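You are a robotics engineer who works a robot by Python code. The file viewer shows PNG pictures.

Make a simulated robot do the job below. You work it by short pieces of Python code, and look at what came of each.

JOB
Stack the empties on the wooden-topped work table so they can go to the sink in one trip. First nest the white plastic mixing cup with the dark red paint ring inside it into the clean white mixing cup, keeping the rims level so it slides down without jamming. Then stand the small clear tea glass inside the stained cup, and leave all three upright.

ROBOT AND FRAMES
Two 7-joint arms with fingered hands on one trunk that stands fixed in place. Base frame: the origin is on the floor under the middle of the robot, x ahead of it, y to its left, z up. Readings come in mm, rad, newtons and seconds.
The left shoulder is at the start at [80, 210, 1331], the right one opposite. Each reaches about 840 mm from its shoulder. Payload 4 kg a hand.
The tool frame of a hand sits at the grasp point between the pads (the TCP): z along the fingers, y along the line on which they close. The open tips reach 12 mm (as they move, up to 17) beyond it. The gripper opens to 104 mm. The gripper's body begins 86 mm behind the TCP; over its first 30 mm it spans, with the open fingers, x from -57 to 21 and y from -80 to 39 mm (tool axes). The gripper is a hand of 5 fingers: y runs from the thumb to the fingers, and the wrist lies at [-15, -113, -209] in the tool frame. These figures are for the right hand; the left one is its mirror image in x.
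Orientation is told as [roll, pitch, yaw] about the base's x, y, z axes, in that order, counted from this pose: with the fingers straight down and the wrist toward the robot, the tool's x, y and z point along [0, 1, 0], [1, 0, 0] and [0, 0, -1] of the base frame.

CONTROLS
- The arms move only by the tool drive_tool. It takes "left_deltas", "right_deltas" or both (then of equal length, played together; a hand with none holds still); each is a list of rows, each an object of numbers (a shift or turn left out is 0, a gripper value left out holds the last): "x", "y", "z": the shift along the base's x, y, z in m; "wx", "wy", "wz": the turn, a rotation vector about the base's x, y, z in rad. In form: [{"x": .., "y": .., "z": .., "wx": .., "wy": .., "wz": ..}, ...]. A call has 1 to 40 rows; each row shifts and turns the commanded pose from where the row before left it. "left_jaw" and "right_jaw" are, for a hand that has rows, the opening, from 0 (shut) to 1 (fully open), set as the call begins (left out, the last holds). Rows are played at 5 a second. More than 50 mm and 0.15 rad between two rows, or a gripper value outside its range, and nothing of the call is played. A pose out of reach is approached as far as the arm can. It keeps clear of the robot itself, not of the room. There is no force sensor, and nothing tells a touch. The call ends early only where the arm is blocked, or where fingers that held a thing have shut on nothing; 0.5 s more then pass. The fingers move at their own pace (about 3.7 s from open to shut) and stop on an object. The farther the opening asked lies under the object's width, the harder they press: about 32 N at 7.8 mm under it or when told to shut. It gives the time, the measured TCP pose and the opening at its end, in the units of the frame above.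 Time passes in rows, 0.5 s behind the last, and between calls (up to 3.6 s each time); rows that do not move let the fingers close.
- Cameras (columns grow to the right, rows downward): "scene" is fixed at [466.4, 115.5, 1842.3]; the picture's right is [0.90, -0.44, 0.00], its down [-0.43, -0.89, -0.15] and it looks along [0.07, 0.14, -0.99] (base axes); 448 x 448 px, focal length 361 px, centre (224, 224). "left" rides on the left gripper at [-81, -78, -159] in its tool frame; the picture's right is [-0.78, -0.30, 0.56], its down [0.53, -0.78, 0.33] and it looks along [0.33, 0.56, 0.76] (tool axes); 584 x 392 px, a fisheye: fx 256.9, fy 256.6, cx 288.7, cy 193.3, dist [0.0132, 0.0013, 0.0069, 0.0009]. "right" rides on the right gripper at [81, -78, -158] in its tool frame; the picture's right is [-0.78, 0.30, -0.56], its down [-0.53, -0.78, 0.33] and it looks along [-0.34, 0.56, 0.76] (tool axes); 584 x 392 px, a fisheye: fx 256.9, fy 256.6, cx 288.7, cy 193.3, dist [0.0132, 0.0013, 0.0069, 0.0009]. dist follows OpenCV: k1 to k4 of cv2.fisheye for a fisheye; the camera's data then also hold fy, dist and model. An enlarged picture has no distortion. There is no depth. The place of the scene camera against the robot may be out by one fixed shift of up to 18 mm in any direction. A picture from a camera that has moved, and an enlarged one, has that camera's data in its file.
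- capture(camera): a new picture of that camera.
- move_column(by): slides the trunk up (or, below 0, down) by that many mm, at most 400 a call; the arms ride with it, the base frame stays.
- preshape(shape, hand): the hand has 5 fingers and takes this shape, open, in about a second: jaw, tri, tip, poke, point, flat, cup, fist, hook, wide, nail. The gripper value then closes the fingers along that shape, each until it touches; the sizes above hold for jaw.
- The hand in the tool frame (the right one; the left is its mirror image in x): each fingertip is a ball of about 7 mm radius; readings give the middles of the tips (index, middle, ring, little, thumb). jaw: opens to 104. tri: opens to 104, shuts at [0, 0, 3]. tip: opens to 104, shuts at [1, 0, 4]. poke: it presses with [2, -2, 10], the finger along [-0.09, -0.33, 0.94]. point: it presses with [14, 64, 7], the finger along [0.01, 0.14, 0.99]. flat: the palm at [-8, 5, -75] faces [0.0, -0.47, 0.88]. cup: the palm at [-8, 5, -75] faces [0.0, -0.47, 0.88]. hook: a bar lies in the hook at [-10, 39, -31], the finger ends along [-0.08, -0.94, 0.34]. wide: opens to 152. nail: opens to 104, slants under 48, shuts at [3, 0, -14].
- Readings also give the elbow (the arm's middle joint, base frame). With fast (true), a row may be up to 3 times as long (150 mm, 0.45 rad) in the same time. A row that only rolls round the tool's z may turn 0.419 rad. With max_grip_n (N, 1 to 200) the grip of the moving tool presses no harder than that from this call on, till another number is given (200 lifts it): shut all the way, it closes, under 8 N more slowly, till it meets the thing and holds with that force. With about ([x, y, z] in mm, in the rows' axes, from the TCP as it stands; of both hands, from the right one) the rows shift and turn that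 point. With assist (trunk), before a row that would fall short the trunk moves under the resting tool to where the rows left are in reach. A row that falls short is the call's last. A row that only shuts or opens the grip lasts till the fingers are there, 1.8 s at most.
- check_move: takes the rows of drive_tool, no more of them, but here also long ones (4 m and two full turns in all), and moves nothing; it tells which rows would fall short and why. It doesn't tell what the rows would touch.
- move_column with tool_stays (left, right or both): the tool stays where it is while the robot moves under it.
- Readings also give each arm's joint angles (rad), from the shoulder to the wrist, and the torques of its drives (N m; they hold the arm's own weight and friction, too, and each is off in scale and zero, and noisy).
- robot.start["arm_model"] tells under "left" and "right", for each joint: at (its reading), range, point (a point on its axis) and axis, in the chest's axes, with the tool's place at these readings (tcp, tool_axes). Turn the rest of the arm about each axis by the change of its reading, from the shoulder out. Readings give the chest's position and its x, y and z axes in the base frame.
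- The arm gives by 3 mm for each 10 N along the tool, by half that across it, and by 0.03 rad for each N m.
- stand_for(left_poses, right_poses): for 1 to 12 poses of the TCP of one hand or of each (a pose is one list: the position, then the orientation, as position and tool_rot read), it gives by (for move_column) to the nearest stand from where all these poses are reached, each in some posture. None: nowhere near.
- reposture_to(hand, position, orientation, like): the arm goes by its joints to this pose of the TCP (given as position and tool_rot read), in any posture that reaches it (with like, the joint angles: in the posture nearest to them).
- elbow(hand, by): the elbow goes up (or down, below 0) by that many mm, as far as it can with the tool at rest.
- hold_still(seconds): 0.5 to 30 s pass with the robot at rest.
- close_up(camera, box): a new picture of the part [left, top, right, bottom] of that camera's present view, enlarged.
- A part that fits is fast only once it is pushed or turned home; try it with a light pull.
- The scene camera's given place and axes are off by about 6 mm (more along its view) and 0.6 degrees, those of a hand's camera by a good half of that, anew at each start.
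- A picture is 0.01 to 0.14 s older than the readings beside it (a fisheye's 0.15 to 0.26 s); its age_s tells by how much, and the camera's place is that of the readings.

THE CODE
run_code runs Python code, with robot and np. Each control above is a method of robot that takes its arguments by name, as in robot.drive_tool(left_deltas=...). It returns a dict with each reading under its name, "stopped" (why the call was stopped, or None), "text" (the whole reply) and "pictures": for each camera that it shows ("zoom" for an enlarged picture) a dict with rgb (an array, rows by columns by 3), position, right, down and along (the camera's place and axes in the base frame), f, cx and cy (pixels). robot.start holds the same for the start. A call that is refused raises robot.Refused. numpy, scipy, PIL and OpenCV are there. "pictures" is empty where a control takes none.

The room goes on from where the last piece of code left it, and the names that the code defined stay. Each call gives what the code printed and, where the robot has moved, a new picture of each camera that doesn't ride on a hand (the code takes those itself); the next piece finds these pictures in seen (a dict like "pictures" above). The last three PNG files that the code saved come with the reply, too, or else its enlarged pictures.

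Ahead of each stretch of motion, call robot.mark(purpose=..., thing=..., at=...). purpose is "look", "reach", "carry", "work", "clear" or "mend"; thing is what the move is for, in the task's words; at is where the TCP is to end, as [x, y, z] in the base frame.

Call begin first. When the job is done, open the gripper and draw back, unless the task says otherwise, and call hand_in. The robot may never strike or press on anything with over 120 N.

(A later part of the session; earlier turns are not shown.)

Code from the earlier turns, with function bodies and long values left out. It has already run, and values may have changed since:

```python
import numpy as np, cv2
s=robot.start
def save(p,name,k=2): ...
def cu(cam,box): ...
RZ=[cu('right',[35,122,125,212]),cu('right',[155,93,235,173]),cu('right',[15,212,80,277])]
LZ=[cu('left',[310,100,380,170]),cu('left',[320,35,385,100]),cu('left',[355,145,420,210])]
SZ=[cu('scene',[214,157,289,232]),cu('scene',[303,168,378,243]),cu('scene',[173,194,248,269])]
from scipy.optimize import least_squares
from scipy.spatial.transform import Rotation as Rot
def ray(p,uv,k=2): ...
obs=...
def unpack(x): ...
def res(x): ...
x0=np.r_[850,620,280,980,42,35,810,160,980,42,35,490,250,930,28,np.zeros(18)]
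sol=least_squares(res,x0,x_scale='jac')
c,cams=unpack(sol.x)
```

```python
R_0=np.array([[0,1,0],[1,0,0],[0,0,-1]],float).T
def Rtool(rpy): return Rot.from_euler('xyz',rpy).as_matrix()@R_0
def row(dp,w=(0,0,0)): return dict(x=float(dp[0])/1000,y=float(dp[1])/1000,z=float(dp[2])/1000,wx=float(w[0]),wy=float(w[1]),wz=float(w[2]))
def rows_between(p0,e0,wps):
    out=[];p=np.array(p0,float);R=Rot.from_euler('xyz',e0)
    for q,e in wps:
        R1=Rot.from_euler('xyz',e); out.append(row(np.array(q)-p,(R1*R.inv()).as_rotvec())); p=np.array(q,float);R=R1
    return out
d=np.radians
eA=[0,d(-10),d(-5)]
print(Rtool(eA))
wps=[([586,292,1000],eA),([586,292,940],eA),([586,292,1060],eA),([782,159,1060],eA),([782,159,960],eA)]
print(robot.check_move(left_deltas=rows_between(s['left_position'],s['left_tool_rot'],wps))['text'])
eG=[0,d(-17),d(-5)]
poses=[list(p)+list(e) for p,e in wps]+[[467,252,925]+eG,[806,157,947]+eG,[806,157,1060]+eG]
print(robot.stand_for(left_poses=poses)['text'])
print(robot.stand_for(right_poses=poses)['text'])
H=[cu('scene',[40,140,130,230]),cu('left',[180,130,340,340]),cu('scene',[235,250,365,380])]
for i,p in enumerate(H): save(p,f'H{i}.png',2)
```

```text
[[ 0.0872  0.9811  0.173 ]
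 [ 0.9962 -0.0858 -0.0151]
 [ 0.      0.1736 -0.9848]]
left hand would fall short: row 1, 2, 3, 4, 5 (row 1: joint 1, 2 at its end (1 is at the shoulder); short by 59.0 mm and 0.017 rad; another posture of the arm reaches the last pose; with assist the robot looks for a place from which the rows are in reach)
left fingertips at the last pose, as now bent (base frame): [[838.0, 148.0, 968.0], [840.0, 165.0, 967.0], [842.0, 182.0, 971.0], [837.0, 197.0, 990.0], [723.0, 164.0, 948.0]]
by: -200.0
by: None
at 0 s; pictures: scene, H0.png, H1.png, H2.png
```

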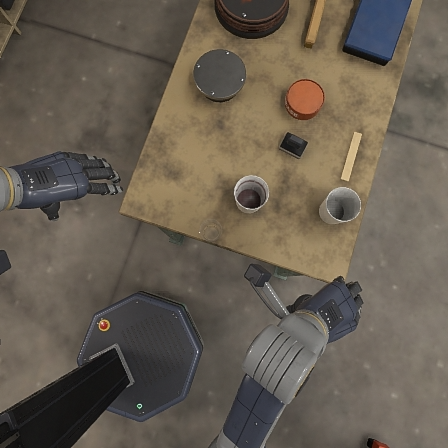

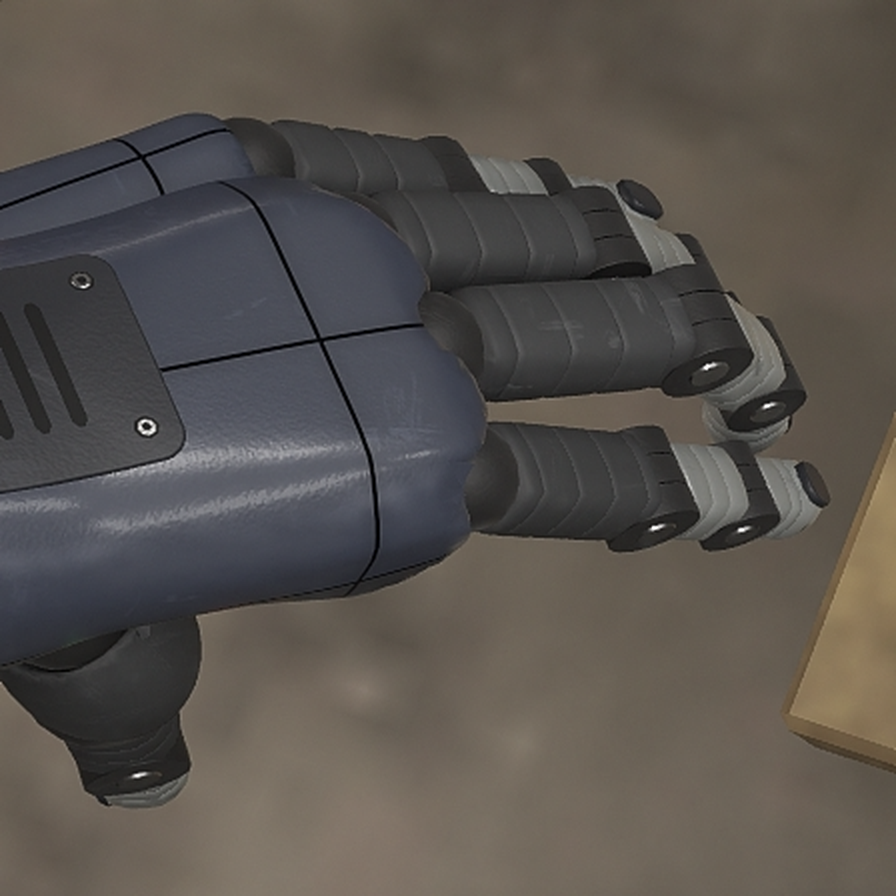

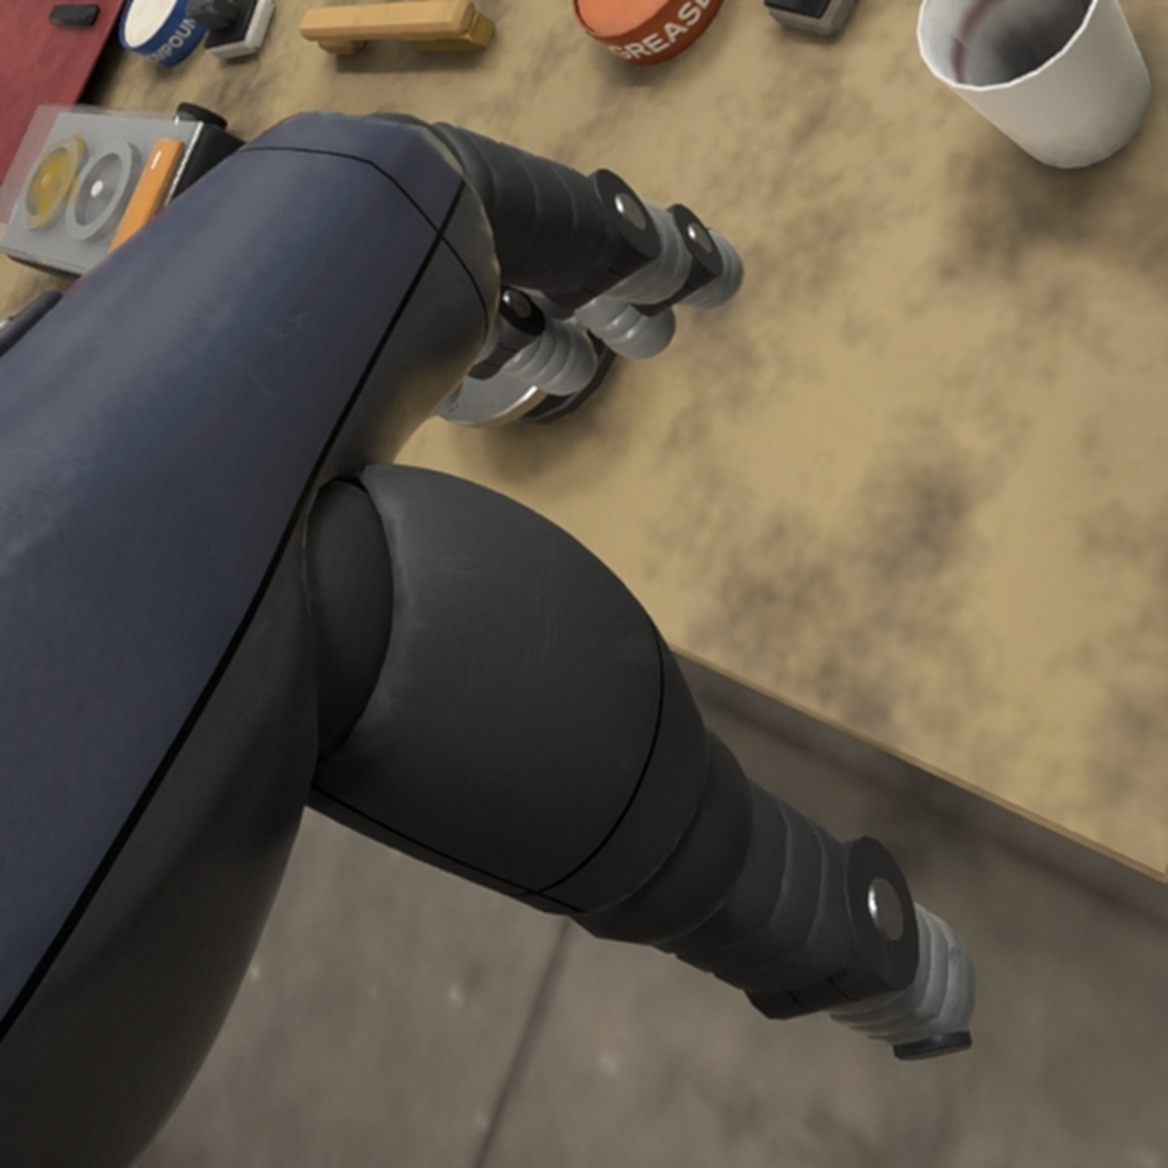

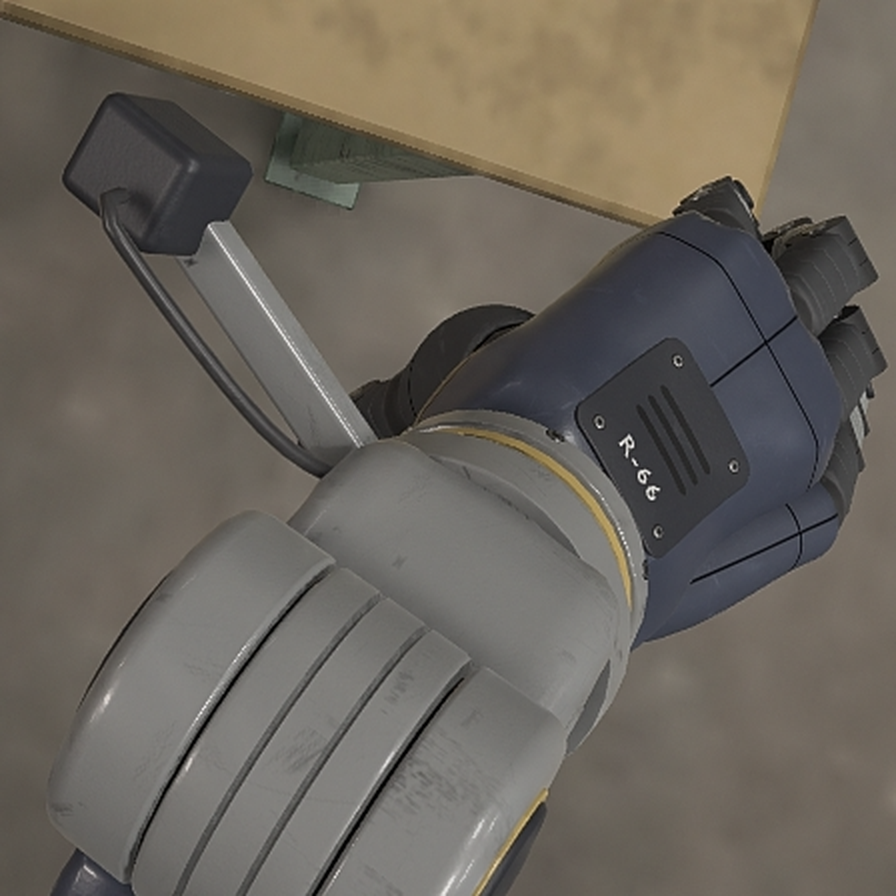

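```python
AM=s['arm_model']; CH=np.array(s['chest position']); CA=np.array(s['chest axes']).T
def fk(side,q,dz=0):
    m=AM[side]; R=np.eye(3); t=np.zeros(3); pts=[]
    for i in range(7):
        p=np.array(m['point'][i]); a=np.array(m['axis'][i]); a=a/np.linalg.norm(a)
        pts.append(R@p+t)
        Ri=Rot.from_rotvec(a*(q[i]-m['at'][i])).as_matrix()
        t=R@(p-Ri@p)+t; R=R@Ri
    o=CH+[0,0,dz]
    return CA@(R@np.array(m['tcp'])+t)+o, CA@R@np.array(m['tool_axes']).T, np.array(pts)@CA.T+o
def ik(side,p,e,q0,dz=0,w=0.5):
    rg=np.array(AM[side]['range']); Rt=Rtool(e)
    def f(q):
        P,R,_=fk(side,q,dz)
        return np.r_[P-p,300*Rot.from_matrix(R@Rt.T).as_rotvec(),w*(q-q0)]
    r=least_squares(f,np.clip(q0,rg[:,0]+.01,rg[:,1]-.01),bounds=(rg[:,0],rg[:,1]))
    return r.x,np.linalg.norm(r.fun[:6])
print(fk('right',s['right_joint angles'])[0],fk('left',s['left_joint angles'])[0])
qn=np.array([0.5,1.15,-0.8,1.3,0.5,-1.5,0.3])
for dz in (0,-60,-120,-200):
    print('dz',dz); q=qn.copy()
    for P in poses:
        q,err=ik('left',np.array(P[:3]),P[3:],qn,dz)
        pts=fk('left',q,dz)[2]
        print(P[:3],np.round(q,2),round(err,1),'elbow',pts[3].round(),'wrist',pts[5].round())
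```

```text
[ 589.286    21.4324 1196.8278] [ 307.8685  348.8642 1236.6979]
dz 0
[586, 292, 1000] [ 0.9   0.57 -0.86  1.54  0.49 -1.08 -0.06] 0.0 elbow [ 163.  337. 1072.] wrist [ 440.  320. 1186.]
[586, 292, 940] [ 0.91  0.48 -0.88  1.42  0.47 -0.92 -0.14] 0.0 elbow [ 147.  320. 1060.] wrist [ 440.  320. 1126.]
[586, 292, 1060] [ 0.87  0.69 -0.82  1.62  0.54 -1.24  0.02] 0.0 elbow [ 185.  357. 1091.] wrist [ 440.  320. 1246.]
[782, 159, 1060] [ 0.16  1.2  -0.76  0.59  0.56 -0.84  0.2 ] 0.0 elbow [ 349.  268. 1209.] wrist [ 636.  187. 1246.]
[782, 159, 960] [ 0.07  1.13 -0.75  0.32  0.59 -0.56  0.11] 0.0 elbow [ 344.  243. 1190.] wrist [ 636.  187. 1146.]
[467, 252, 925] [ 0.69 -0.16 -0.33  1.84  0.45 -0.86 -0.63] 0.0 elbow [  25.  172. 1038.] wrist [ 299.  282. 1092.]
[806, 157, 947] [-0.03  1.19 -0.61  0.03  0.71 -0.27 -0.12] 0.0 elbow [ 352.  213. 1203.] wrist [ 638.  187. 1114.]
[806, 157, 1060] [ 0.15  1.19 -0.77  0.54  0.53 -0.66  0.21] 0.0 elbow [ 348.  264. 1206.] wrist [ 638.  187. 1227.]
dz -60
[586, 292, 1000] [ 0.87  0.69 -0.82  1.62  0.54 -1.24  0.02] 0.0 elbow [ 185.  357. 1031.] wrist [ 440.  320. 1186.]
[586, 292, 940] [ 0.9   0.57 -0.86  1.54  0.49 -1.08 -0.06] 0.0 elbow [ 163.  337. 1012.] wrist [ 440.  320. 1126.]
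[586, 292, 1060] [ 0.83  0.83 -0.76  1.65  0.6  -1.38  0.08] 0.0 elbow [ 213.  375. 1057.] wrist [ 440.  320. 1246.]
[782, 159, 1060] [ 0.17  1.28 -0.74  0.64  0.57 -0.96  0.2 ] 0.0 elbow [ 357.  272. 1172.] wrist [ 636.  187. 1246.]
[782, 159, 960] [ 0.14  1.16 -0.77  0.52  0.56 -0.74  0.18] 0.0 elbow [ 345.  262. 1138.] wrist [ 636.  187. 1146.]
[467, 252, 925] [ 0.75 -0.1  -0.4   1.99  0.37 -1.05 -0.49] 0.0 elbow [ 40. 184. 975.] wrist [ 299.  282. 1092.]
[806, 157, 947] [ 0.1   1.15 -0.77  0.4   0.55 -0.51  0.18] 0.0 elbow [ 345.  251. 1136.] wrist [ 638.  187. 1114.]
[806, 157, 1060] [ 0.17  1.26 -0.75  0.61  0.54 -0.79  0.21] 0.0 elbow [ 356.  270. 1166.] wrist [ 638.  187. 1227.]
dz -120
[586, 292, 1000] [ 0.83  0.83 -0.76  1.65  0.6  -1.38  0.08] 0.0 elbow [213. 375. 997.] wrist [ 440.  320. 1186.]
[586, 292, 940] [ 0.87  0.69 -0.82  1.62  0.54 -1.24  0.02] 0.0 elbow [185. 357. 971.] wrist [ 440.  320. 1126.]
[586, 292, 1060] [ 0.78  0.98 -0.69  1.65  0.67 -1.51  0.13] 0.0 elbow [ 242.  388. 1031.] wrist [ 440.  320. 1246.]
[782, 159, 1060] [ 0.17  1.39 -0.71  0.64  0.6  -1.07  0.18] 0.0 elbow [ 367.  271. 1142.] wrist [ 636.  187. 1246.]
[782, 159, 960] [ 0.17  1.22 -0.75  0.62  0.56 -0.88  0.2 ] 0.0 elbow [ 351.  270. 1096.] wrist [ 636.  187. 1146.]
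[467, 252, 925] [ 0.83  0.04 -0.53  2.12  0.34 -1.26 -0.33] 0.0 elbow [ 69. 213. 911.] wrist [ 299.  282. 1092.]
[806, 157, 947] [ 0.15  1.2  -0.77  0.55  0.53 -0.68  0.21] 0.0 elbow [ 349.  265. 1088.] wrist [ 638.  187. 1114.]
[806, 157, 1060] [ 0.16  1.36 -0.72  0.63  0.57 -0.91  0.2 ] 0.0 elbow [ 365.  270. 1134.] wrist [ 638.  187. 1227.]
dz -200
[586, 292, 1000] [ 0.77  1.03 -0.66  1.64  0.7  -1.55  0.14] 0.0 elbow [251. 392. 963.] wrist [ 440.  320. 1186.]
[586, 292, 940] [ 0.81  0.88 -0.74  1.66  0.63 -1.43  0.1 ] 0.0 elbow [222. 380. 928.] wrist [ 440.  320. 1126.]
[586, 292, 1060] [ 0.72  1.19 -0.58  1.58  0.76 -1.66  0.17] 0.0 elbow [ 278.  398. 1005.] wrist [ 440.  320. 1246.]
[782, 159, 1060] [ 0.13  1.56 -0.67  0.54  0.63 -1.17  0.14] 0.0 elbow [ 376.  261. 1114.] wrist [ 636.  187. 1246.]
[782, 159, 960] [ 0.17  1.35 -0.72  0.65  0.59 -1.03  0.19] 0.0 elbow [ 364.  272. 1051.] wrist [ 636.  187. 1146.]
[467, 252, 925] [ 0.99  0.39 -0.76  2.21  0.44 -1.51 -0.01] 0.0 elbow [124. 302. 848.] wrist [ 299.  282. 1092.]
[806, 157, 947] [ 0.17  1.3  -0.74  0.62  0.55 -0.85  0.21] 0.0 elbow [ 360.  271. 1038.] wrist [ 638.  187. 1114.]
[806, 157, 1060] [ 0.13  1.53 -0.68  0.55  0.61 -1.01  0.16] 0.0 elbow [ 375.  262. 1103.] wrist [ 638.  187. 1227.]
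at 0 s; pictures: none, as the robot has not moved
```

```python
eA=[0,d(-9),d(-12)]
u=np.array([np.cos(eA[2]),np.sin(eA[2]),0]); v=np.array([-u[1],u[0],0])
A=np.array([630.3,288.6,946.1]); B=np.array([826,155.3,946.3]); G=np.array([493.6,250.1,930.4])
pA=A-43.5*u-2*v
pre=pA-10*u; pre[2]=1130
qg,err=ik('left',pre,eA,qn); print(pre,qg,err)
q0=np.array(s['left_joint angles'])
for t in np.linspace(0,1,9):
    P,R,pts=fk('left',q0+(qg-q0)*t)
    print(P.round(),R[:,2].round(2),'elbow',pts[3].round(),'wrist',pts[5].round(),'cam',(P+R@[-81,-78,-159]).round())
```

```text
[ 577.5533  297.767  1130.    ] [ 0.8517  0.8587 -0.7156  1.6296  0.7418 -1.4248 -0.0722] 0.0010933324610658518
[ 308.  349. 1237.] [ 0.  0. -1.] elbow [  72.  479. 1197.] wrist [ 194.  363. 1446.] cam [ 230.  268. 1395.]
[ 274.  355. 1133.] [-0.22 -0.3  -0.93] elbow [  -3.  425. 1138.] wrist [ 208.  417. 1353.] cam [ 249.  316. 1322.]
[ 255.  307. 1050.] [-0.28 -0.58 -0.76] elbow [ -38.  348. 1092.] wrist [ 206.  429. 1249.] cam [ 254.  326. 1244.]
[ 277.  230. 1008.] [-0.25 -0.77 -0.59] elbow [ -28.  271. 1057.] wrist [ 221.  398. 1168.] cam [ 272.  298. 1190.]
[ 340.  161. 1014.] [-0.2  -0.84 -0.5 ] elbow [  21.  216. 1037.] wrist [ 270.  352. 1137.] cam [ 313.  257. 1181.]
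[ 421.  127. 1054.] [-0.13 -0.84 -0.53] elbow [  93.  200. 1031.] wrist [ 335.  322. 1161.] cam [ 364.  225. 1212.]
[ 495.  137. 1101.] [-0.02 -0.72 -0.69] elbow [ 164.  229. 1043.] wrist [ 390.  315. 1221.] cam [ 407.  209. 1259.]
[ 551.  192. 1130.] [ 0.11 -0.46 -0.88] elbow [ 210.  296. 1074.] wrist [ 424.  322. 1284.] cam [ 438.  209. 1287.]
[ 578.  298. 1130.] [ 0.15 -0.03 -0.99] elbow [ 214.  382. 1124.] wrist [ 439.  342. 1319.] cam [ 461.  240. 1275.]
at 0 s; pictures: none, as the robot has not moved
```

```python
for zz in (1130,1070):
  for like in ([1.2,1.1,-1.2,1.6,1.0,-1.4,0],[0.85,.85,-.7,1.6,.7,-1.4,0],[0.5,.7,-.2,1.6,.3,-1.3,0],[0.2,.7,0.1,1.6,0,-1.3,-.3],[-0.2,.7,0.5,1.6,-0.3,-1.3,-.5],[-0.5,.9,0.9,1.6,-0.3,-1.3,-.8]):
    p=pre.copy();p[2]=zz
    qg,err=ik('left',p,eA,np.array(like))
    Ps=np.array([fk('left',q0+(qg-q0)*t)[0] for t in np.linspace(0,1,41)])
    L=(Ps[-1]-Ps[0]);L/=np.linalg.norm(L)
    dev=np.linalg.norm(np.cross(Ps-Ps[0],L),axis=1).max()
    print(zz,qg.round(2),'minz',Ps[:,2].min().round(),'dev',dev.round(),'len',np.linalg.norm(np.diff(Ps,axis=0),axis=1).sum().round(),'elbow',fk('left',qg)[2][3].round())
```

```text
1130 [ 1.06  1.08 -1.1   1.63  0.96 -1.21  0.12] minz 1034.0 dev 244.0 len 847.0 elbow [ 192.  446. 1183.]
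1130 [ 0.85  0.86 -0.72  1.63  0.74 -1.42 -0.07] minz 1005.0 dev 258.0 len 780.0 elbow [ 214.  382. 1124.]
1130 [ 0.54  0.74 -0.25  1.63  0.52 -1.57 -0.28] minz 979.0 dev 268.0 len 748.0 elbow [ 239.  311. 1097.]
1130 [ 0.24  0.73  0.16  1.63  0.32 -1.66 -0.46] minz 963.0 dev 268.0 len 729.0 elbow [ 261.  251. 1095.]
1130 [-0.09  0.82  0.62  1.63  0.06 -1.7  -0.7 ] minz 951.0 dev 266.0 len 712.0 elbow [ 288.  181. 1116.]
1130 [-0.29  0.99  0.98  1.63 -0.2  -1.69 -0.94] minz 942.0 dev 266.0 len 713.0 elbow [ 311.  123. 1159.]
1070 [ 1.1   0.95 -1.19  1.6   0.88 -1.1   0.06] minz 1017.0 dev 238.0 len 852.0 elbow [ 173.  432. 1151.]
1070 [ 0.89  0.72 -0.77  1.6   0.68 -1.29 -0.15] minz 984.0 dev 252.0 len 775.0 elbow [ 187.  363. 1096.]
1070 [ 0.55  0.6  -0.27  1.6   0.49 -1.43 -0.36] minz 957.0 dev 258.0 len 732.0 elbow [ 208.  294. 1073.]
1070 [ 0.24  0.59  0.15  1.6   0.34 -1.5  -0.51] minz 943.0 dev 254.0 len 704.0 elbow [ 227.  243. 1071.]
1070 [-0.1   0.67  0.65  1.6   0.14 -1.55 -0.73] minz 936.0 dev 245.0 len 676.0 elbow [ 253.  180. 1087.]
1070 [-0.33  0.85  1.05  1.6  -0.09 -1.55 -0.97] minz 929.0 dev 241.0 len 671.0 elbow [ 283.  122. 1127.]
at 0 s; pictures: none, as the robot has not moved
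```

```python
def show(r,side='left'):
    print('stopped',r['stopped'],'t',r['t'])
    for k in ('position','tool_rot','gripper_width','shape','fingertips','joint angles','joint torques','elbow'):
        print(k,r.get(side+'_'+k))
    print('chest',r.get('chest position'),'right',r.get('right_position'))
robot.mark(purpose='reach',thing='stained mixing cup',at=[float(pA[0]),float(pA[1]),940.])
qg,err=ik('left',pre,eA,np.array([1.0,1.0,-1.0,1.6,.9,-1.4,0]))
try:
    r=robot.reposture_to(hand='left',position=[float(a) for a in pre],orientation=[float(a) for a in eA],like=[float(a) for a in qg])
    print(r['text'])
except robot.Refused as e:
    print('refused',e)
```

```text
refused it found no way there; nothing moved
at 0 s; pictures: scene
```

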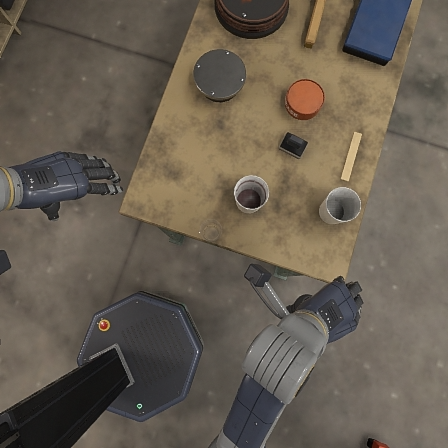

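```python
def evalpath(qa,qb):
    Ps=np.array([fk('left',qa+(qb-qa)*t)[0] for t in np.linspace(0,1,21)])
    L=(Ps[-1]-Ps[0]);n=np.linalg.norm(L);L/=n
    tt=np.clip((Ps-Ps[0])@L,0,n)
    dev=np.linalg.norm(Ps-Ps[0]-tt[:,None]*L,axis=1).max()
    return round(min(Ps[0,2],Ps[-1,2])-Ps[:,2].min()),round(dev),round(np.linalg.norm(np.diff(Ps,axis=0),axis=1).sum())
for mid in ([380,340,1100],[420,330,1080],[460,320,1080],[480,310,1120],[500,310,1060]):
    print(mid, robot.check_move(left_deltas=rows_between(s['left_position'],s['left_tool_rot'],[(mid,eA)]))['text'].split('\n')[0])
    for q1 in (-1.85,-1.5,-1.0):
        qm,err=ik('left',np.array(mid),eA,np.array([q1,-.7,1.9,1.9,.9,-1.4,0]))
        p=pre.copy();p[2]=1070
        qg,_=ik('left',p,eA,np.array([1.0,.8,-.9,1.6,.7,-1.3,0]))
        qs,_=ik('left',np.array(mid),eA,np.array([1.3,.8,-1.1,1.9,.9,-1.3,0]))
        print('  ',qm.round(2),round(err,1),'to pre',evalpath(qm,qg),'| direct start->mid',evalpath(q0,qs))
```

```text
[380, 340, 1100] every row is in reach
   [-1.34 -0.61  1.98  2.18  1.02 -1.52 -0.27] 0.0 to pre (71, 189, 589) | direct start->mid (58, 196, 693)
   [-1.3  -0.68  1.9   2.18  1.06 -1.45 -0.23] 0.0 to pre (77, 195, 603) | direct start->mid (58, 196, 693)
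   [-1.26 -0.75  1.84  2.18  1.09 -1.39 -0.19] 0.0 to pre (84, 202, 618) | direct start->mid (58, 196, 693)
[420, 330, 1080] every row is in reach
   [-1.47 -0.62  1.93  2.09  0.92 -1.4  -0.21] 0.0 to pre (101, 213, 632) | direct start->mid (48, 206, 717)
   [-1.44 -0.68  1.86  2.09  0.95 -1.35 -0.18] 0.0 to pre (106, 219, 647) | direct start->mid (48, 206, 717)
   [-1.41 -0.74  1.81  2.09  0.98 -1.3  -0.14] 0.0 to pre (112, 225, 663) | direct start->mid (48, 206, 717)
[460, 320, 1080] every row is in reach
   [-1.66 -0.7   1.96  1.99  0.88 -1.34 -0.12] 0.0 to pre (134, 245, 716) | direct start->mid (52, 215, 735)
   [-1.63 -0.74  1.91  1.99  0.9  -1.3  -0.08] 0.0 to pre (139, 250, 731) | direct start->mid (52, 215, 735)
   [-1.6  -0.8   1.85  1.99  0.93 -1.25 -0.05] 0.0 to pre (144, 256, 749) | direct start->mid (52, 215, 735)
[480, 310, 1120] every row is in reach
   [-1.81 -0.84  2.07  1.97  0.92 -1.39  0.02] 0.0 to pre (150, 285, 820) | direct start->mid (81, 222, 738)
   [-1.78 -0.89  2.01  1.97  0.95 -1.35  0.05] 0.0 to pre (154, 290, 835) | direct start->mid (81, 222, 738)
   [-1.75 -0.94  1.95  1.97  0.98 -1.3   0.09] 0.0 to pre (159, 297, 854) | direct start->mid (81, 222, 738)
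[500, 310, 1060] every row is in reach
   [-1.79 -0.72  1.96  1.86  0.82 -1.24 -0.08] 0.0 to pre (159, 266, 787) | direct start->mid (44, 222, 762)
   [-1.77 -0.76  1.91  1.86  0.84 -1.21 -0.05] 0.0 to pre (164, 272, 803) | direct start->mid (44, 222, 762)
   [-1.75 -0.8   1.86  1.86  0.86 -1.17 -0.01] 0.0 to pre (169, 278, 821) | direct start->mid (44, 222, 762)
at 0 s; pictures: scene
```

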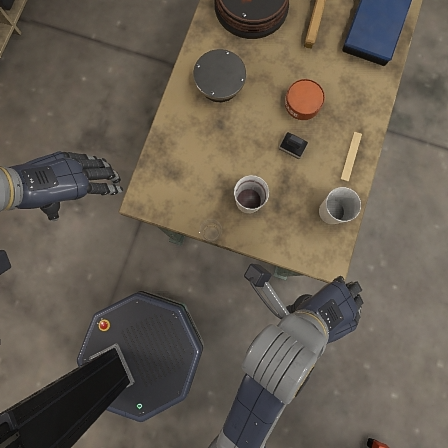

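```python
pB=B-43.5*u-2*v
def at(p,z): q=np.array(p,float).copy(); q[2]=z; return q
for mid in ([380,310,1050],[340,320,1050],[400,300,1020],[350,280,1060],[330,330,1020],[380,250,1060],[330,250,1100],[300,300,1080]):
    wp=[(mid,eA),(at(pre,1030),eA),(at(pA,940),eA),(at(pA,1060),eA),(at(pB,1060),eA)]
    print(mid, robot.check_move(left_deltas=rows_between(s['left_position'],s['left_tool_rot'],wp))['text'].split('\n')[0])
```

```text
[380, 310, 1050] left hand would fall short: row 2, 3, 4, 5 (row 2: joint 1, 2 at its end (1 is at the shoulder); short by 29.0 mm and 0.0 rad; another posture of the arm reaches the last pose; with assist the robot looks for a place from which the rows are in reach)
[340, 320, 1050] left hand would fall short: row 2, 3, 4, 5 (row 2: joint 1 at its end (1 is at the shoulder); short by 29.0 mm and 0.0 rad; another posture of the arm reaches the last pose; with assist the robot looks for a place from which the rows are in reach)
[400, 300, 1020] left hand would fall short: row 2, 3, 4, 5 (row 2: joint 1 at its end (1 is at the shoulder); short by 29.0 mm and 0.0 rad; another posture of the arm reaches the last pose; with assist the robot looks for a place from which the rows are in reach)
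[350, 280, 1060] every row is in reach
[330, 330, 1020] every row is in reach
[380, 250, 1060] left hand would fall short: row 2, 3, 4, 5 (row 2: joint 1, 2 at its end (1 is at the shoulder); short by 36.0 mm and 0.0 rad; another posture of the arm reaches the last pose; with assist the robot looks for a place from which the rows are in reach)
[330, 250, 1100] left hand would fall short: row 1, 2, 3, 4, 5 (row 1: the arm would meet the robot's body; short by 32.0 mm and 0.052 rad; another posture of the arm reaches the last pose; with assist the robot looks for a place from which the rows are in reach)
[300, 300, 1080] left hand would fall short: row 2, 3, 4, 5 (row 2: joint 1 at its end (1 is at the shoulder); short by 31.0 mm and 0.0 rad; another posture of the arm reaches the last pose; with assist the robot looks for a place from which the rows are in reach)
at 0 s; pictures: scene
```

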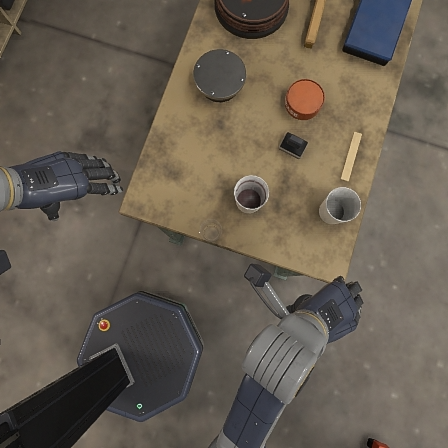

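```python
from scipy.ndimage import gaussian_filter1d
def path(p0,e0,pts,e1=None,step=30,rnd=25,n=None,rot_span=(0,1),ease=(1,1)):
    P=np.array([p0]+list(pts),float)
    seg=np.linalg.norm(np.diff(P,axis=0),axis=1); S=np.r_[0,np.cumsum(seg)]
    ss=np.linspace(0,S[-1],600); Q=np.stack([np.interp(ss,S,P[:,i]) for i in range(3)],1)
    if rnd and len(P)>2:
        ext=np.r_[2*Q[0]-Q[:0:-1],Q,2*Q[-1]-Q[-2::-1]]
        Q=gaussian_filter1d(ext,rnd/(S[-1]/599),axis=0)[599:1199]
    S2=np.r_[0,np.cumsum(np.linalg.norm(np.diff(Q,axis=0),axis=1))]
    n=n or max(3,int(np.ceil(S2[-1]/step))+3)
    w=np.ones(n)
    for i,a in enumerate((.25,.55,.85)):
        if i<n:
            if ease[0]: w[i]=min(w[i],a)
            if ease[1]: w[-1-i]=min(w[-1-i],a)
    t=np.r_[0,np.cumsum(w)]/w.sum()
    X=np.stack([np.interp(t*S2[-1],S2,Q[:,i]) for i in range(3)],1)
    W=np.zeros(3) if e1 is None else (Rot.from_euler('xyz',e1)*Rot.from_euler('xyz',e0).inv()).as_rotvec()
    tr=np.clip((t-rot_span[0])/(rot_span[1]-rot_span[0]),0,1)
    return [row(X[i+1]-X[i],W*(tr[i+1]-tr[i])) for i in range(n)],X
for mid in ([325,300,1020],[335,300,1030],[320,310,1030],[330,290,1040],[320,300,1000],[345,300,1010]):
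    rows,X=path(s['left_position'],s['left_tool_rot'],[mid,at(pre,1060)],eA,step=28,rot_span=(0,.45))
    more=rows_between(at(pre,1060),eA,[(at(pB,1060),eA)])
    print(mid,len(rows),X[:,2].min().round(),robot.check_move(left_deltas=rows+more)['text'].split('\n')[0])
```

```text
[325, 300, 1020] 20 1026.0 every row is in reach
[335, 300, 1030] 19 1035.0 every row is in reach
[320, 310, 1030] 20 1035.0 every row is in reach
[330, 290, 1040] 19 1044.0 every row is in reach
[320, 300, 1000] 21 1009.0 every row is in reach
[345, 300, 1010] 20 1019.0 every row is in reach
at 0 s; pictures: scene
```

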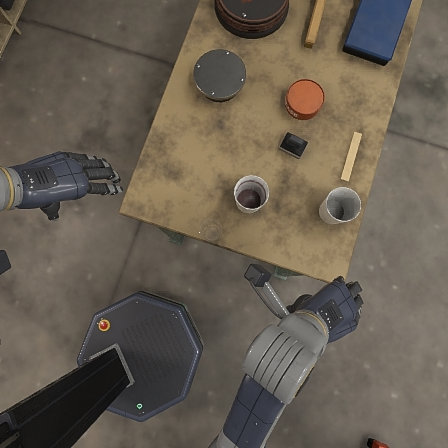

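```python
robot.mark(purpose='reach',thing='stained mixing cup',at=[float(pA[0]),float(pA[1]),940.])
r=robot.preshape(shape='tri',hand='left'); show(r)
tgt=at(pA-3*u,1065)
rows,X=path(r['left_position'],r['left_tool_rot'],[[330,300,1028],tgt],eA,step=28,rot_span=(0,.45))
ck=robot.check_move(left_deltas=rows)['text'].split('\n')[0]; print(ck)
if 'every row' in ck:
    r=robot.drive_tool(left_deltas=rows,left_jaw=0.28); show(r); print(r['text'][:300])
    L1=robot.capture(camera='left')['pictures']['left']; R1=robot.capture(camera='right')['pictures']['right']
    save(L1,'L1.png');save(R1,'R1.png')
```

```text
stopped None t 0.9
position [309.7, 349.0, 1235.3]
tool_rot [-0.003, 0.003, 0.001]
gripper_width 102.2
shape tri
fingertips [[-7.9, 57.7, 3.4], [9.0, 58.9, 4.5], [25.2, -8.0, -49.8], [36.3, -9.5, -54.5], [-0.8, -59.0, 1.6]]
joint angles [-1.58, -1.161, 2.548, 2.25, 1.48, -1.995, 0.363]
joint torques [-0.23, -6.57, 1.77, -1.19, -0.23, 0.61, 0.02]
elbow [72.1, 479.5, 1196.6]
chest [3.5, 2.0, 1331.3] right [590.8, 22.8, 1194.9]
every row is in reach
stopped None t 6.3
position [583.6, 295.8, 1066.1]
tool_rot [0.0, -0.159, -0.21]
gripper_width 27.6
shape tri
fingertips [[-8.6, 20.9, 3.6], [7.8, 21.0, 4.0], [25.3, -7.2, -55.0], [36.0, -8.1, -62.5], [0.2, -23.7, 3.1]]
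joint angles [-0.258, 0.775, 0.901, 1.592, 0.003, -1.543, -0.869]
joint torques [-0.38, 8.26, -2.83, 4.75, 0.54, 0.41, 0.09]
elbow [269.7, 144.9, 1108.6]
chest [5.0, -0.4, 1331.1] right [591.5, 22.7, 1194.4]
t: 6.3
left_position: [583.6, 295.8, 1066.1]
left_tool_rot: [0.0, -0.159, -0.21]
left_gripper_width: 27.6
left_shape: tri
left_fingertips: [[-8.6, 20.9, 3.6], [7.8, 21.0, 4.0], [25.3, -7.2, -55.0], [36.0, -8.1, -62.5], [0.2, -23.7, 3.1]]
left_joint angles: [-0.258, 0.775, 0.901, 1.592, 0.003, -1.543
at 6 s; pictures: scene, L1.png, R1.png
```

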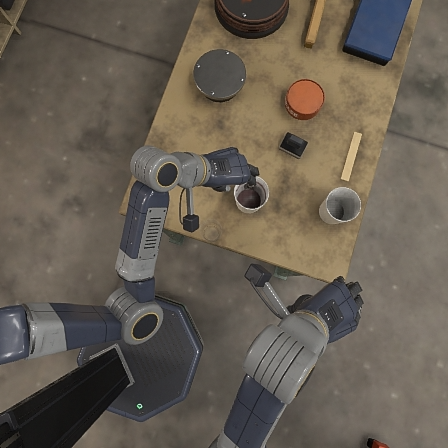

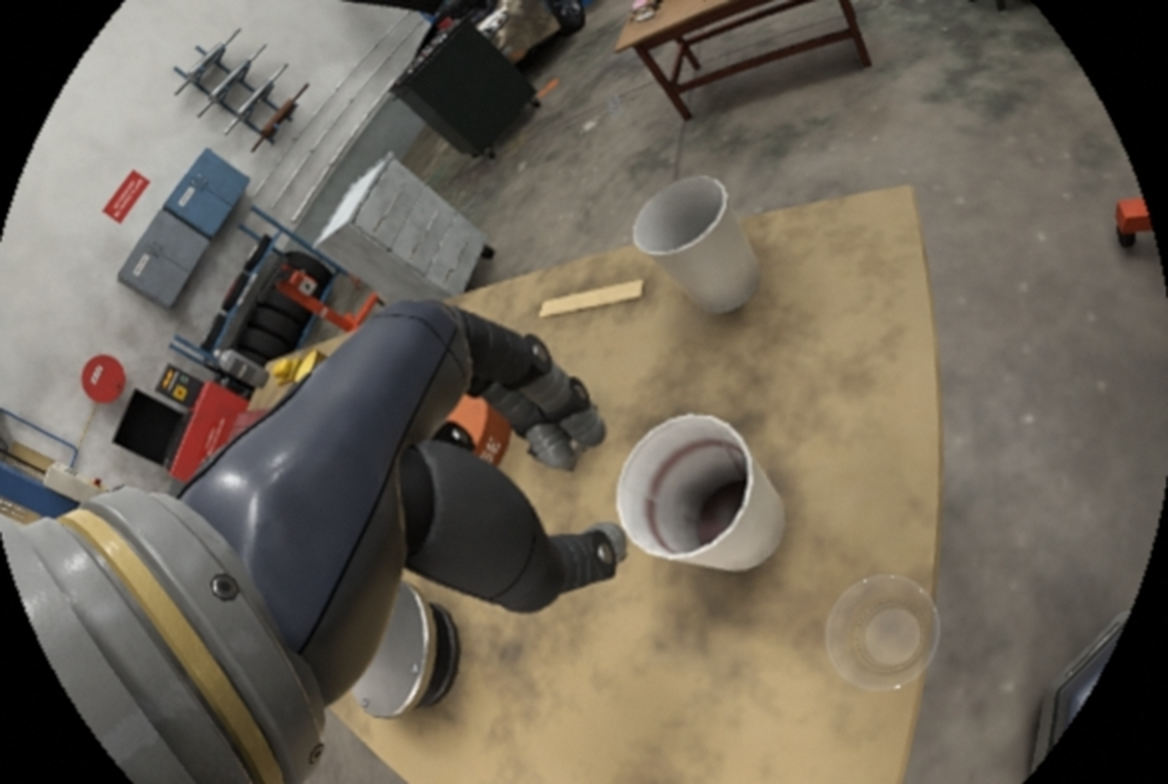

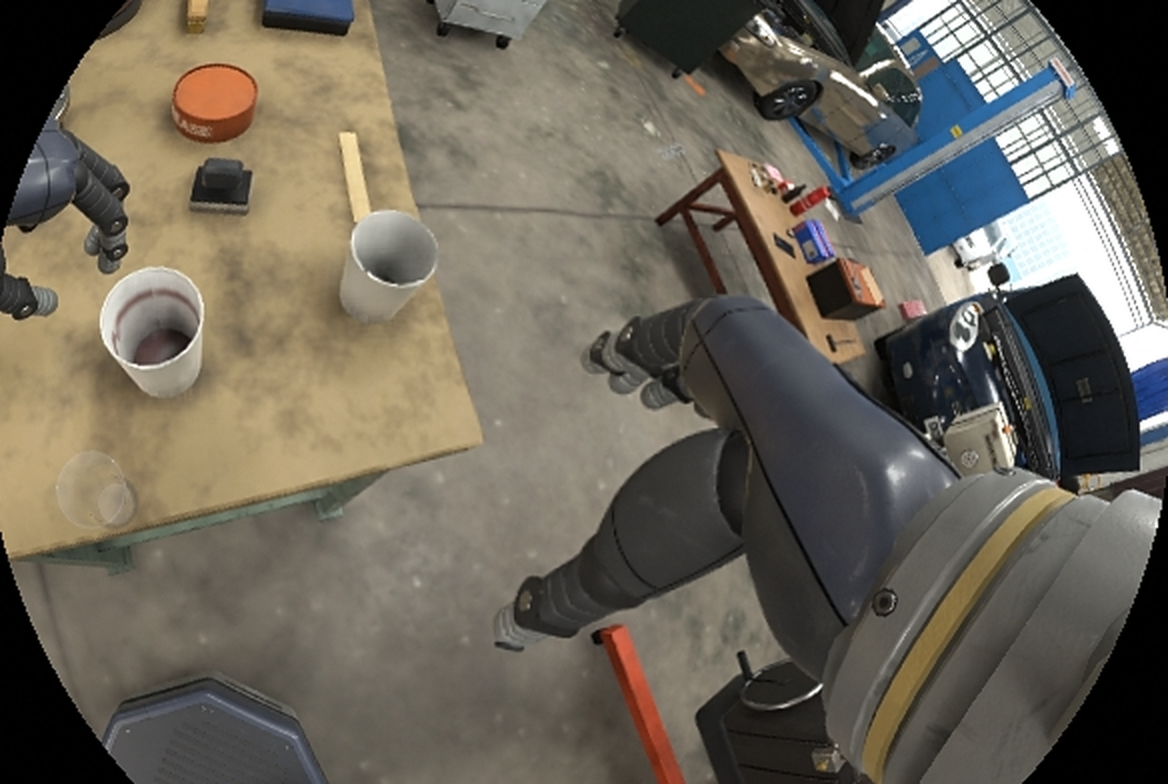

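```python
rs1=r
LZ1=[cu('left',[298,192,402,296]),cu('left',[305,78,392,165]),cu('left',[402,277,480,355])]
for i,p in enumerate(LZ1): save(p,f'LZ1{i}.png',2)
```

```text
at 6 s; pictures: LZ10.png, LZ11.png, LZ12.png
```

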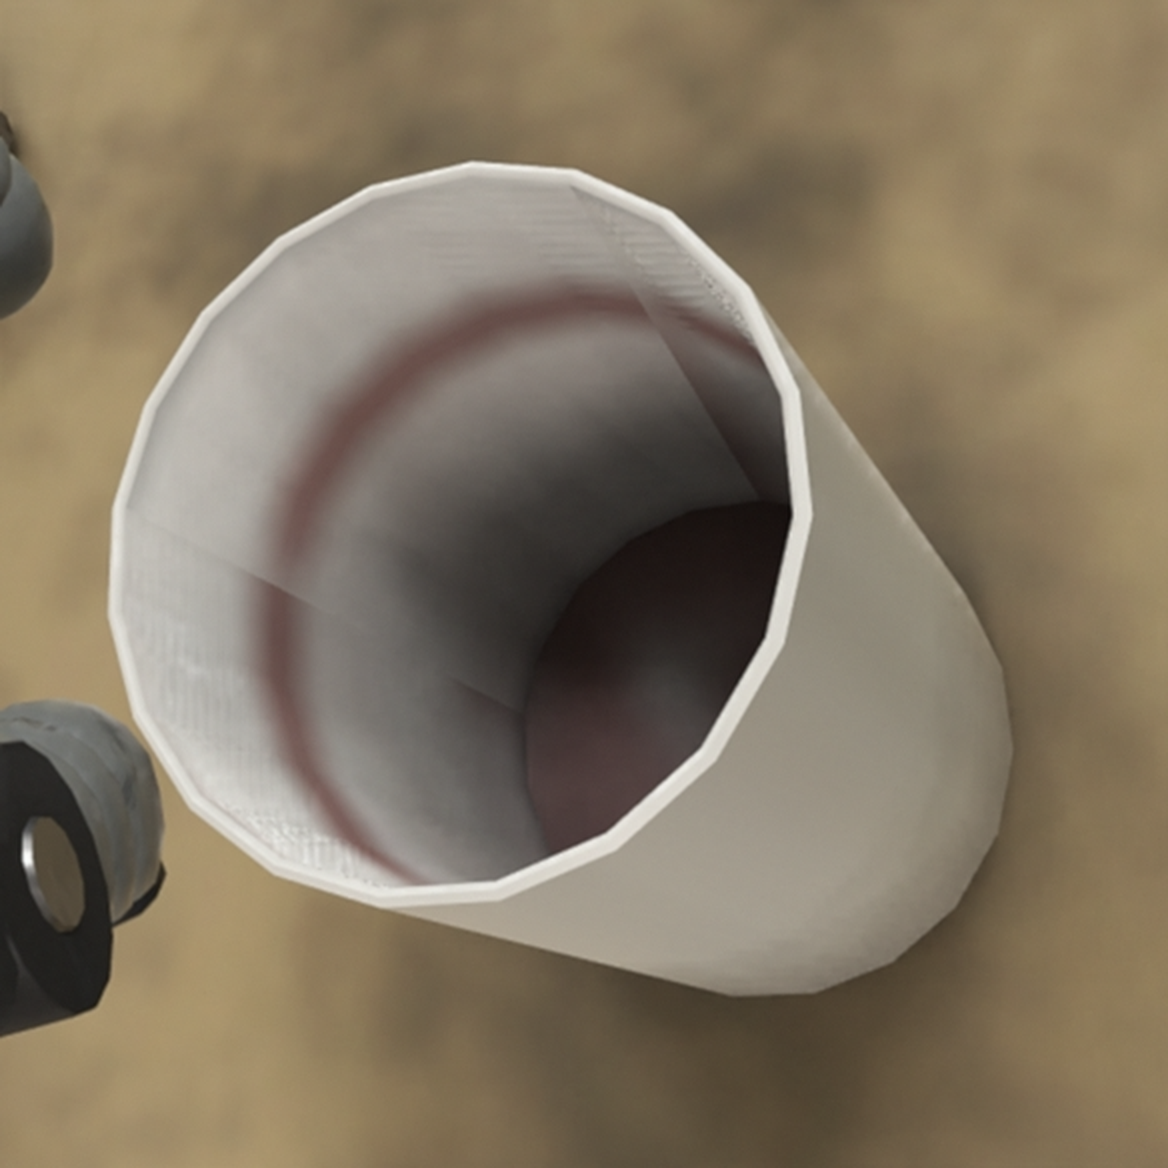

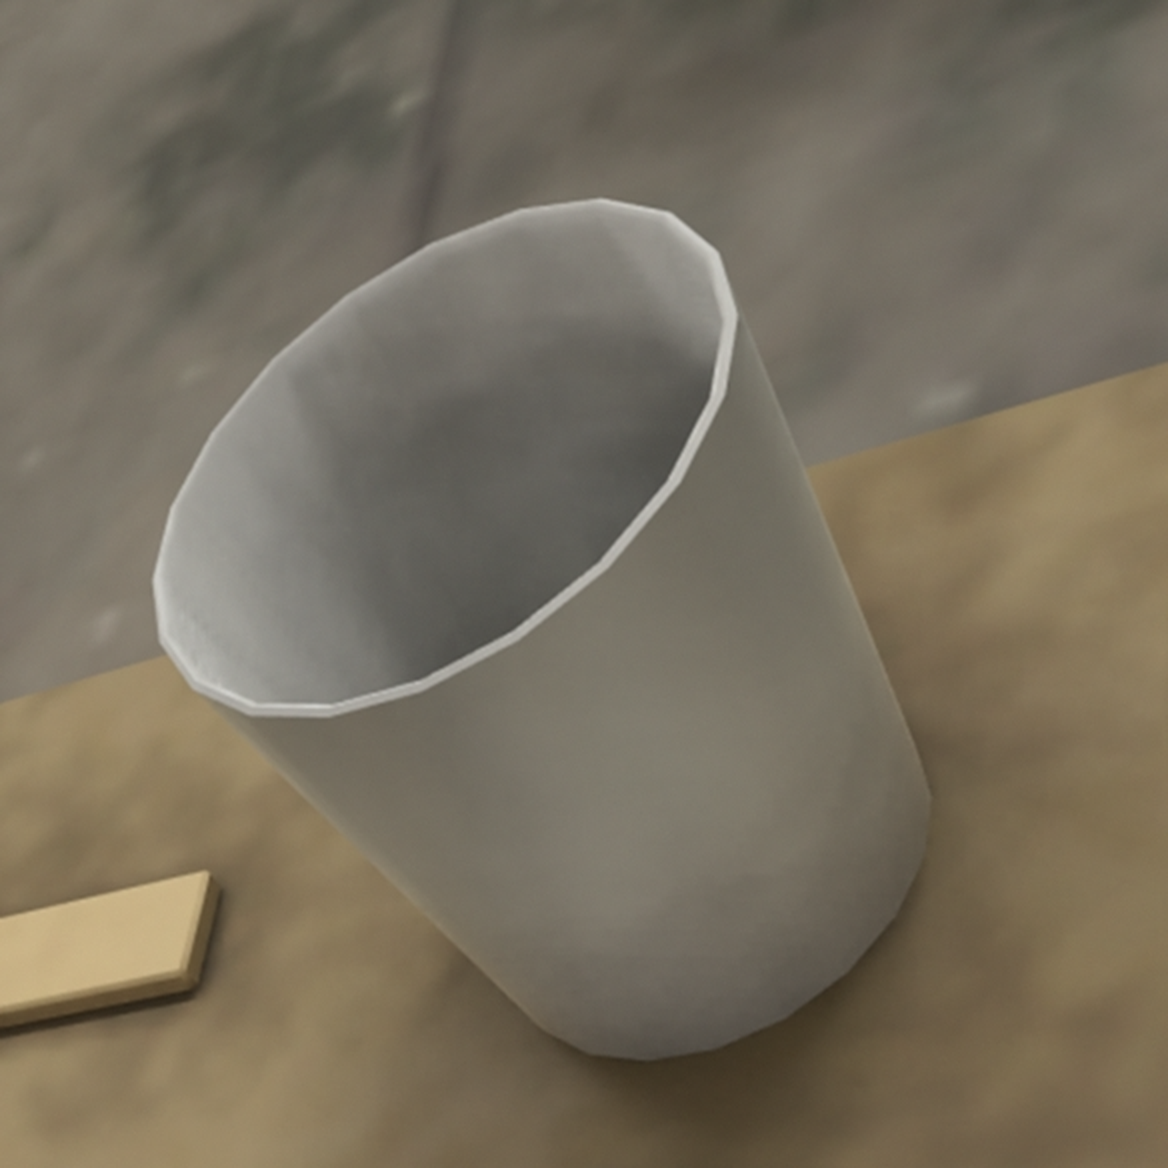

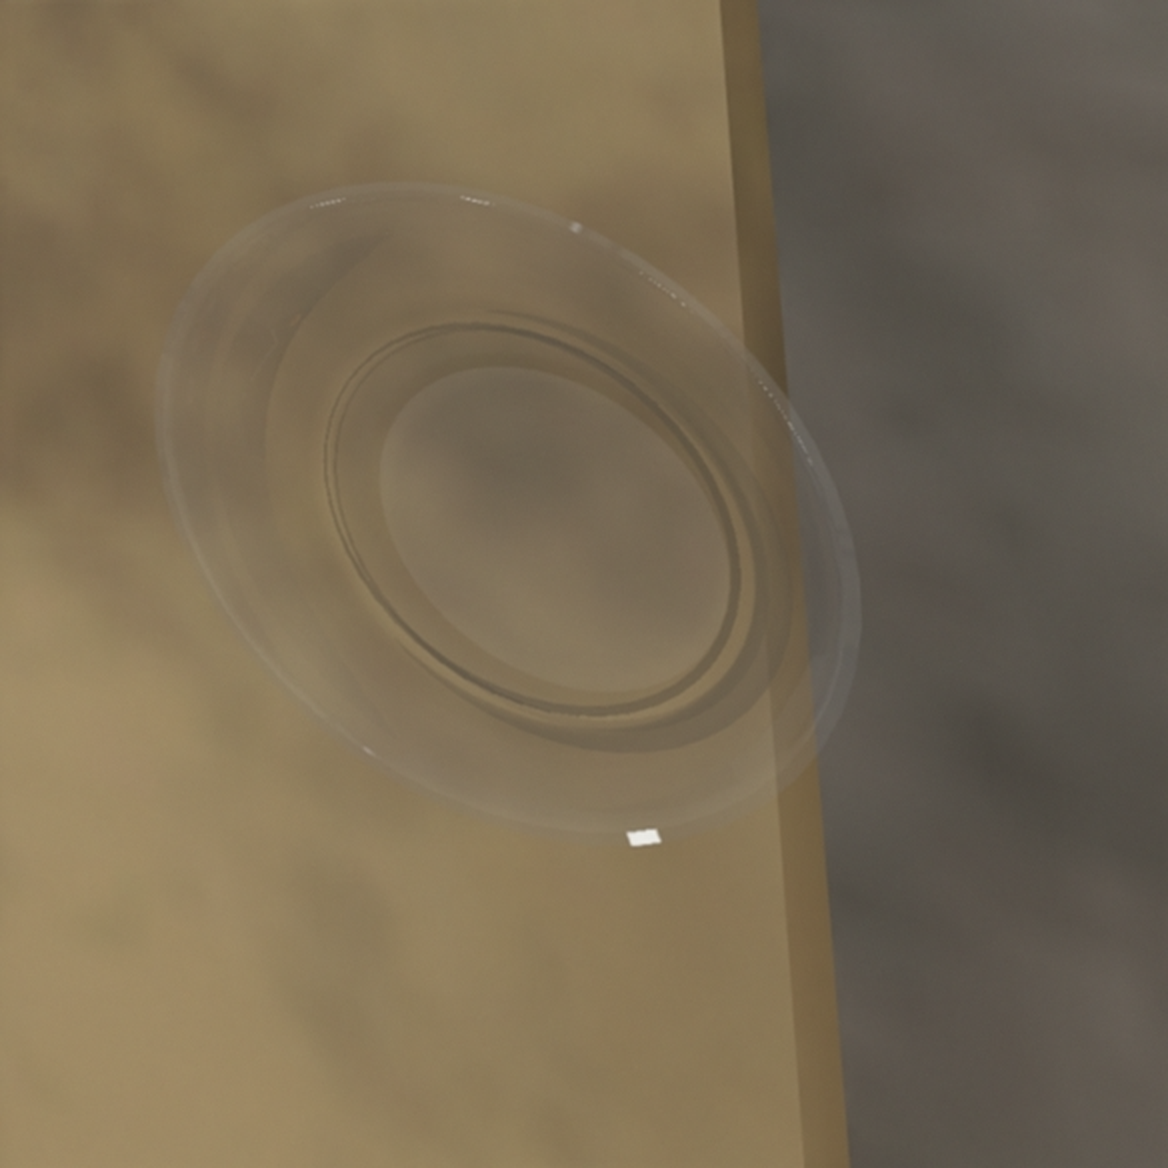

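```python
F1=[cu('left',[200,160,340,320]),cu('right',[0,85,80,175]),cu('scene',[195,140,275,220])]
for i,p in enumerate(F1): save(p,f'F1{i}.png',2)
```

```text
at 6 s; pictures: F10.png, F11.png, F12.png
```

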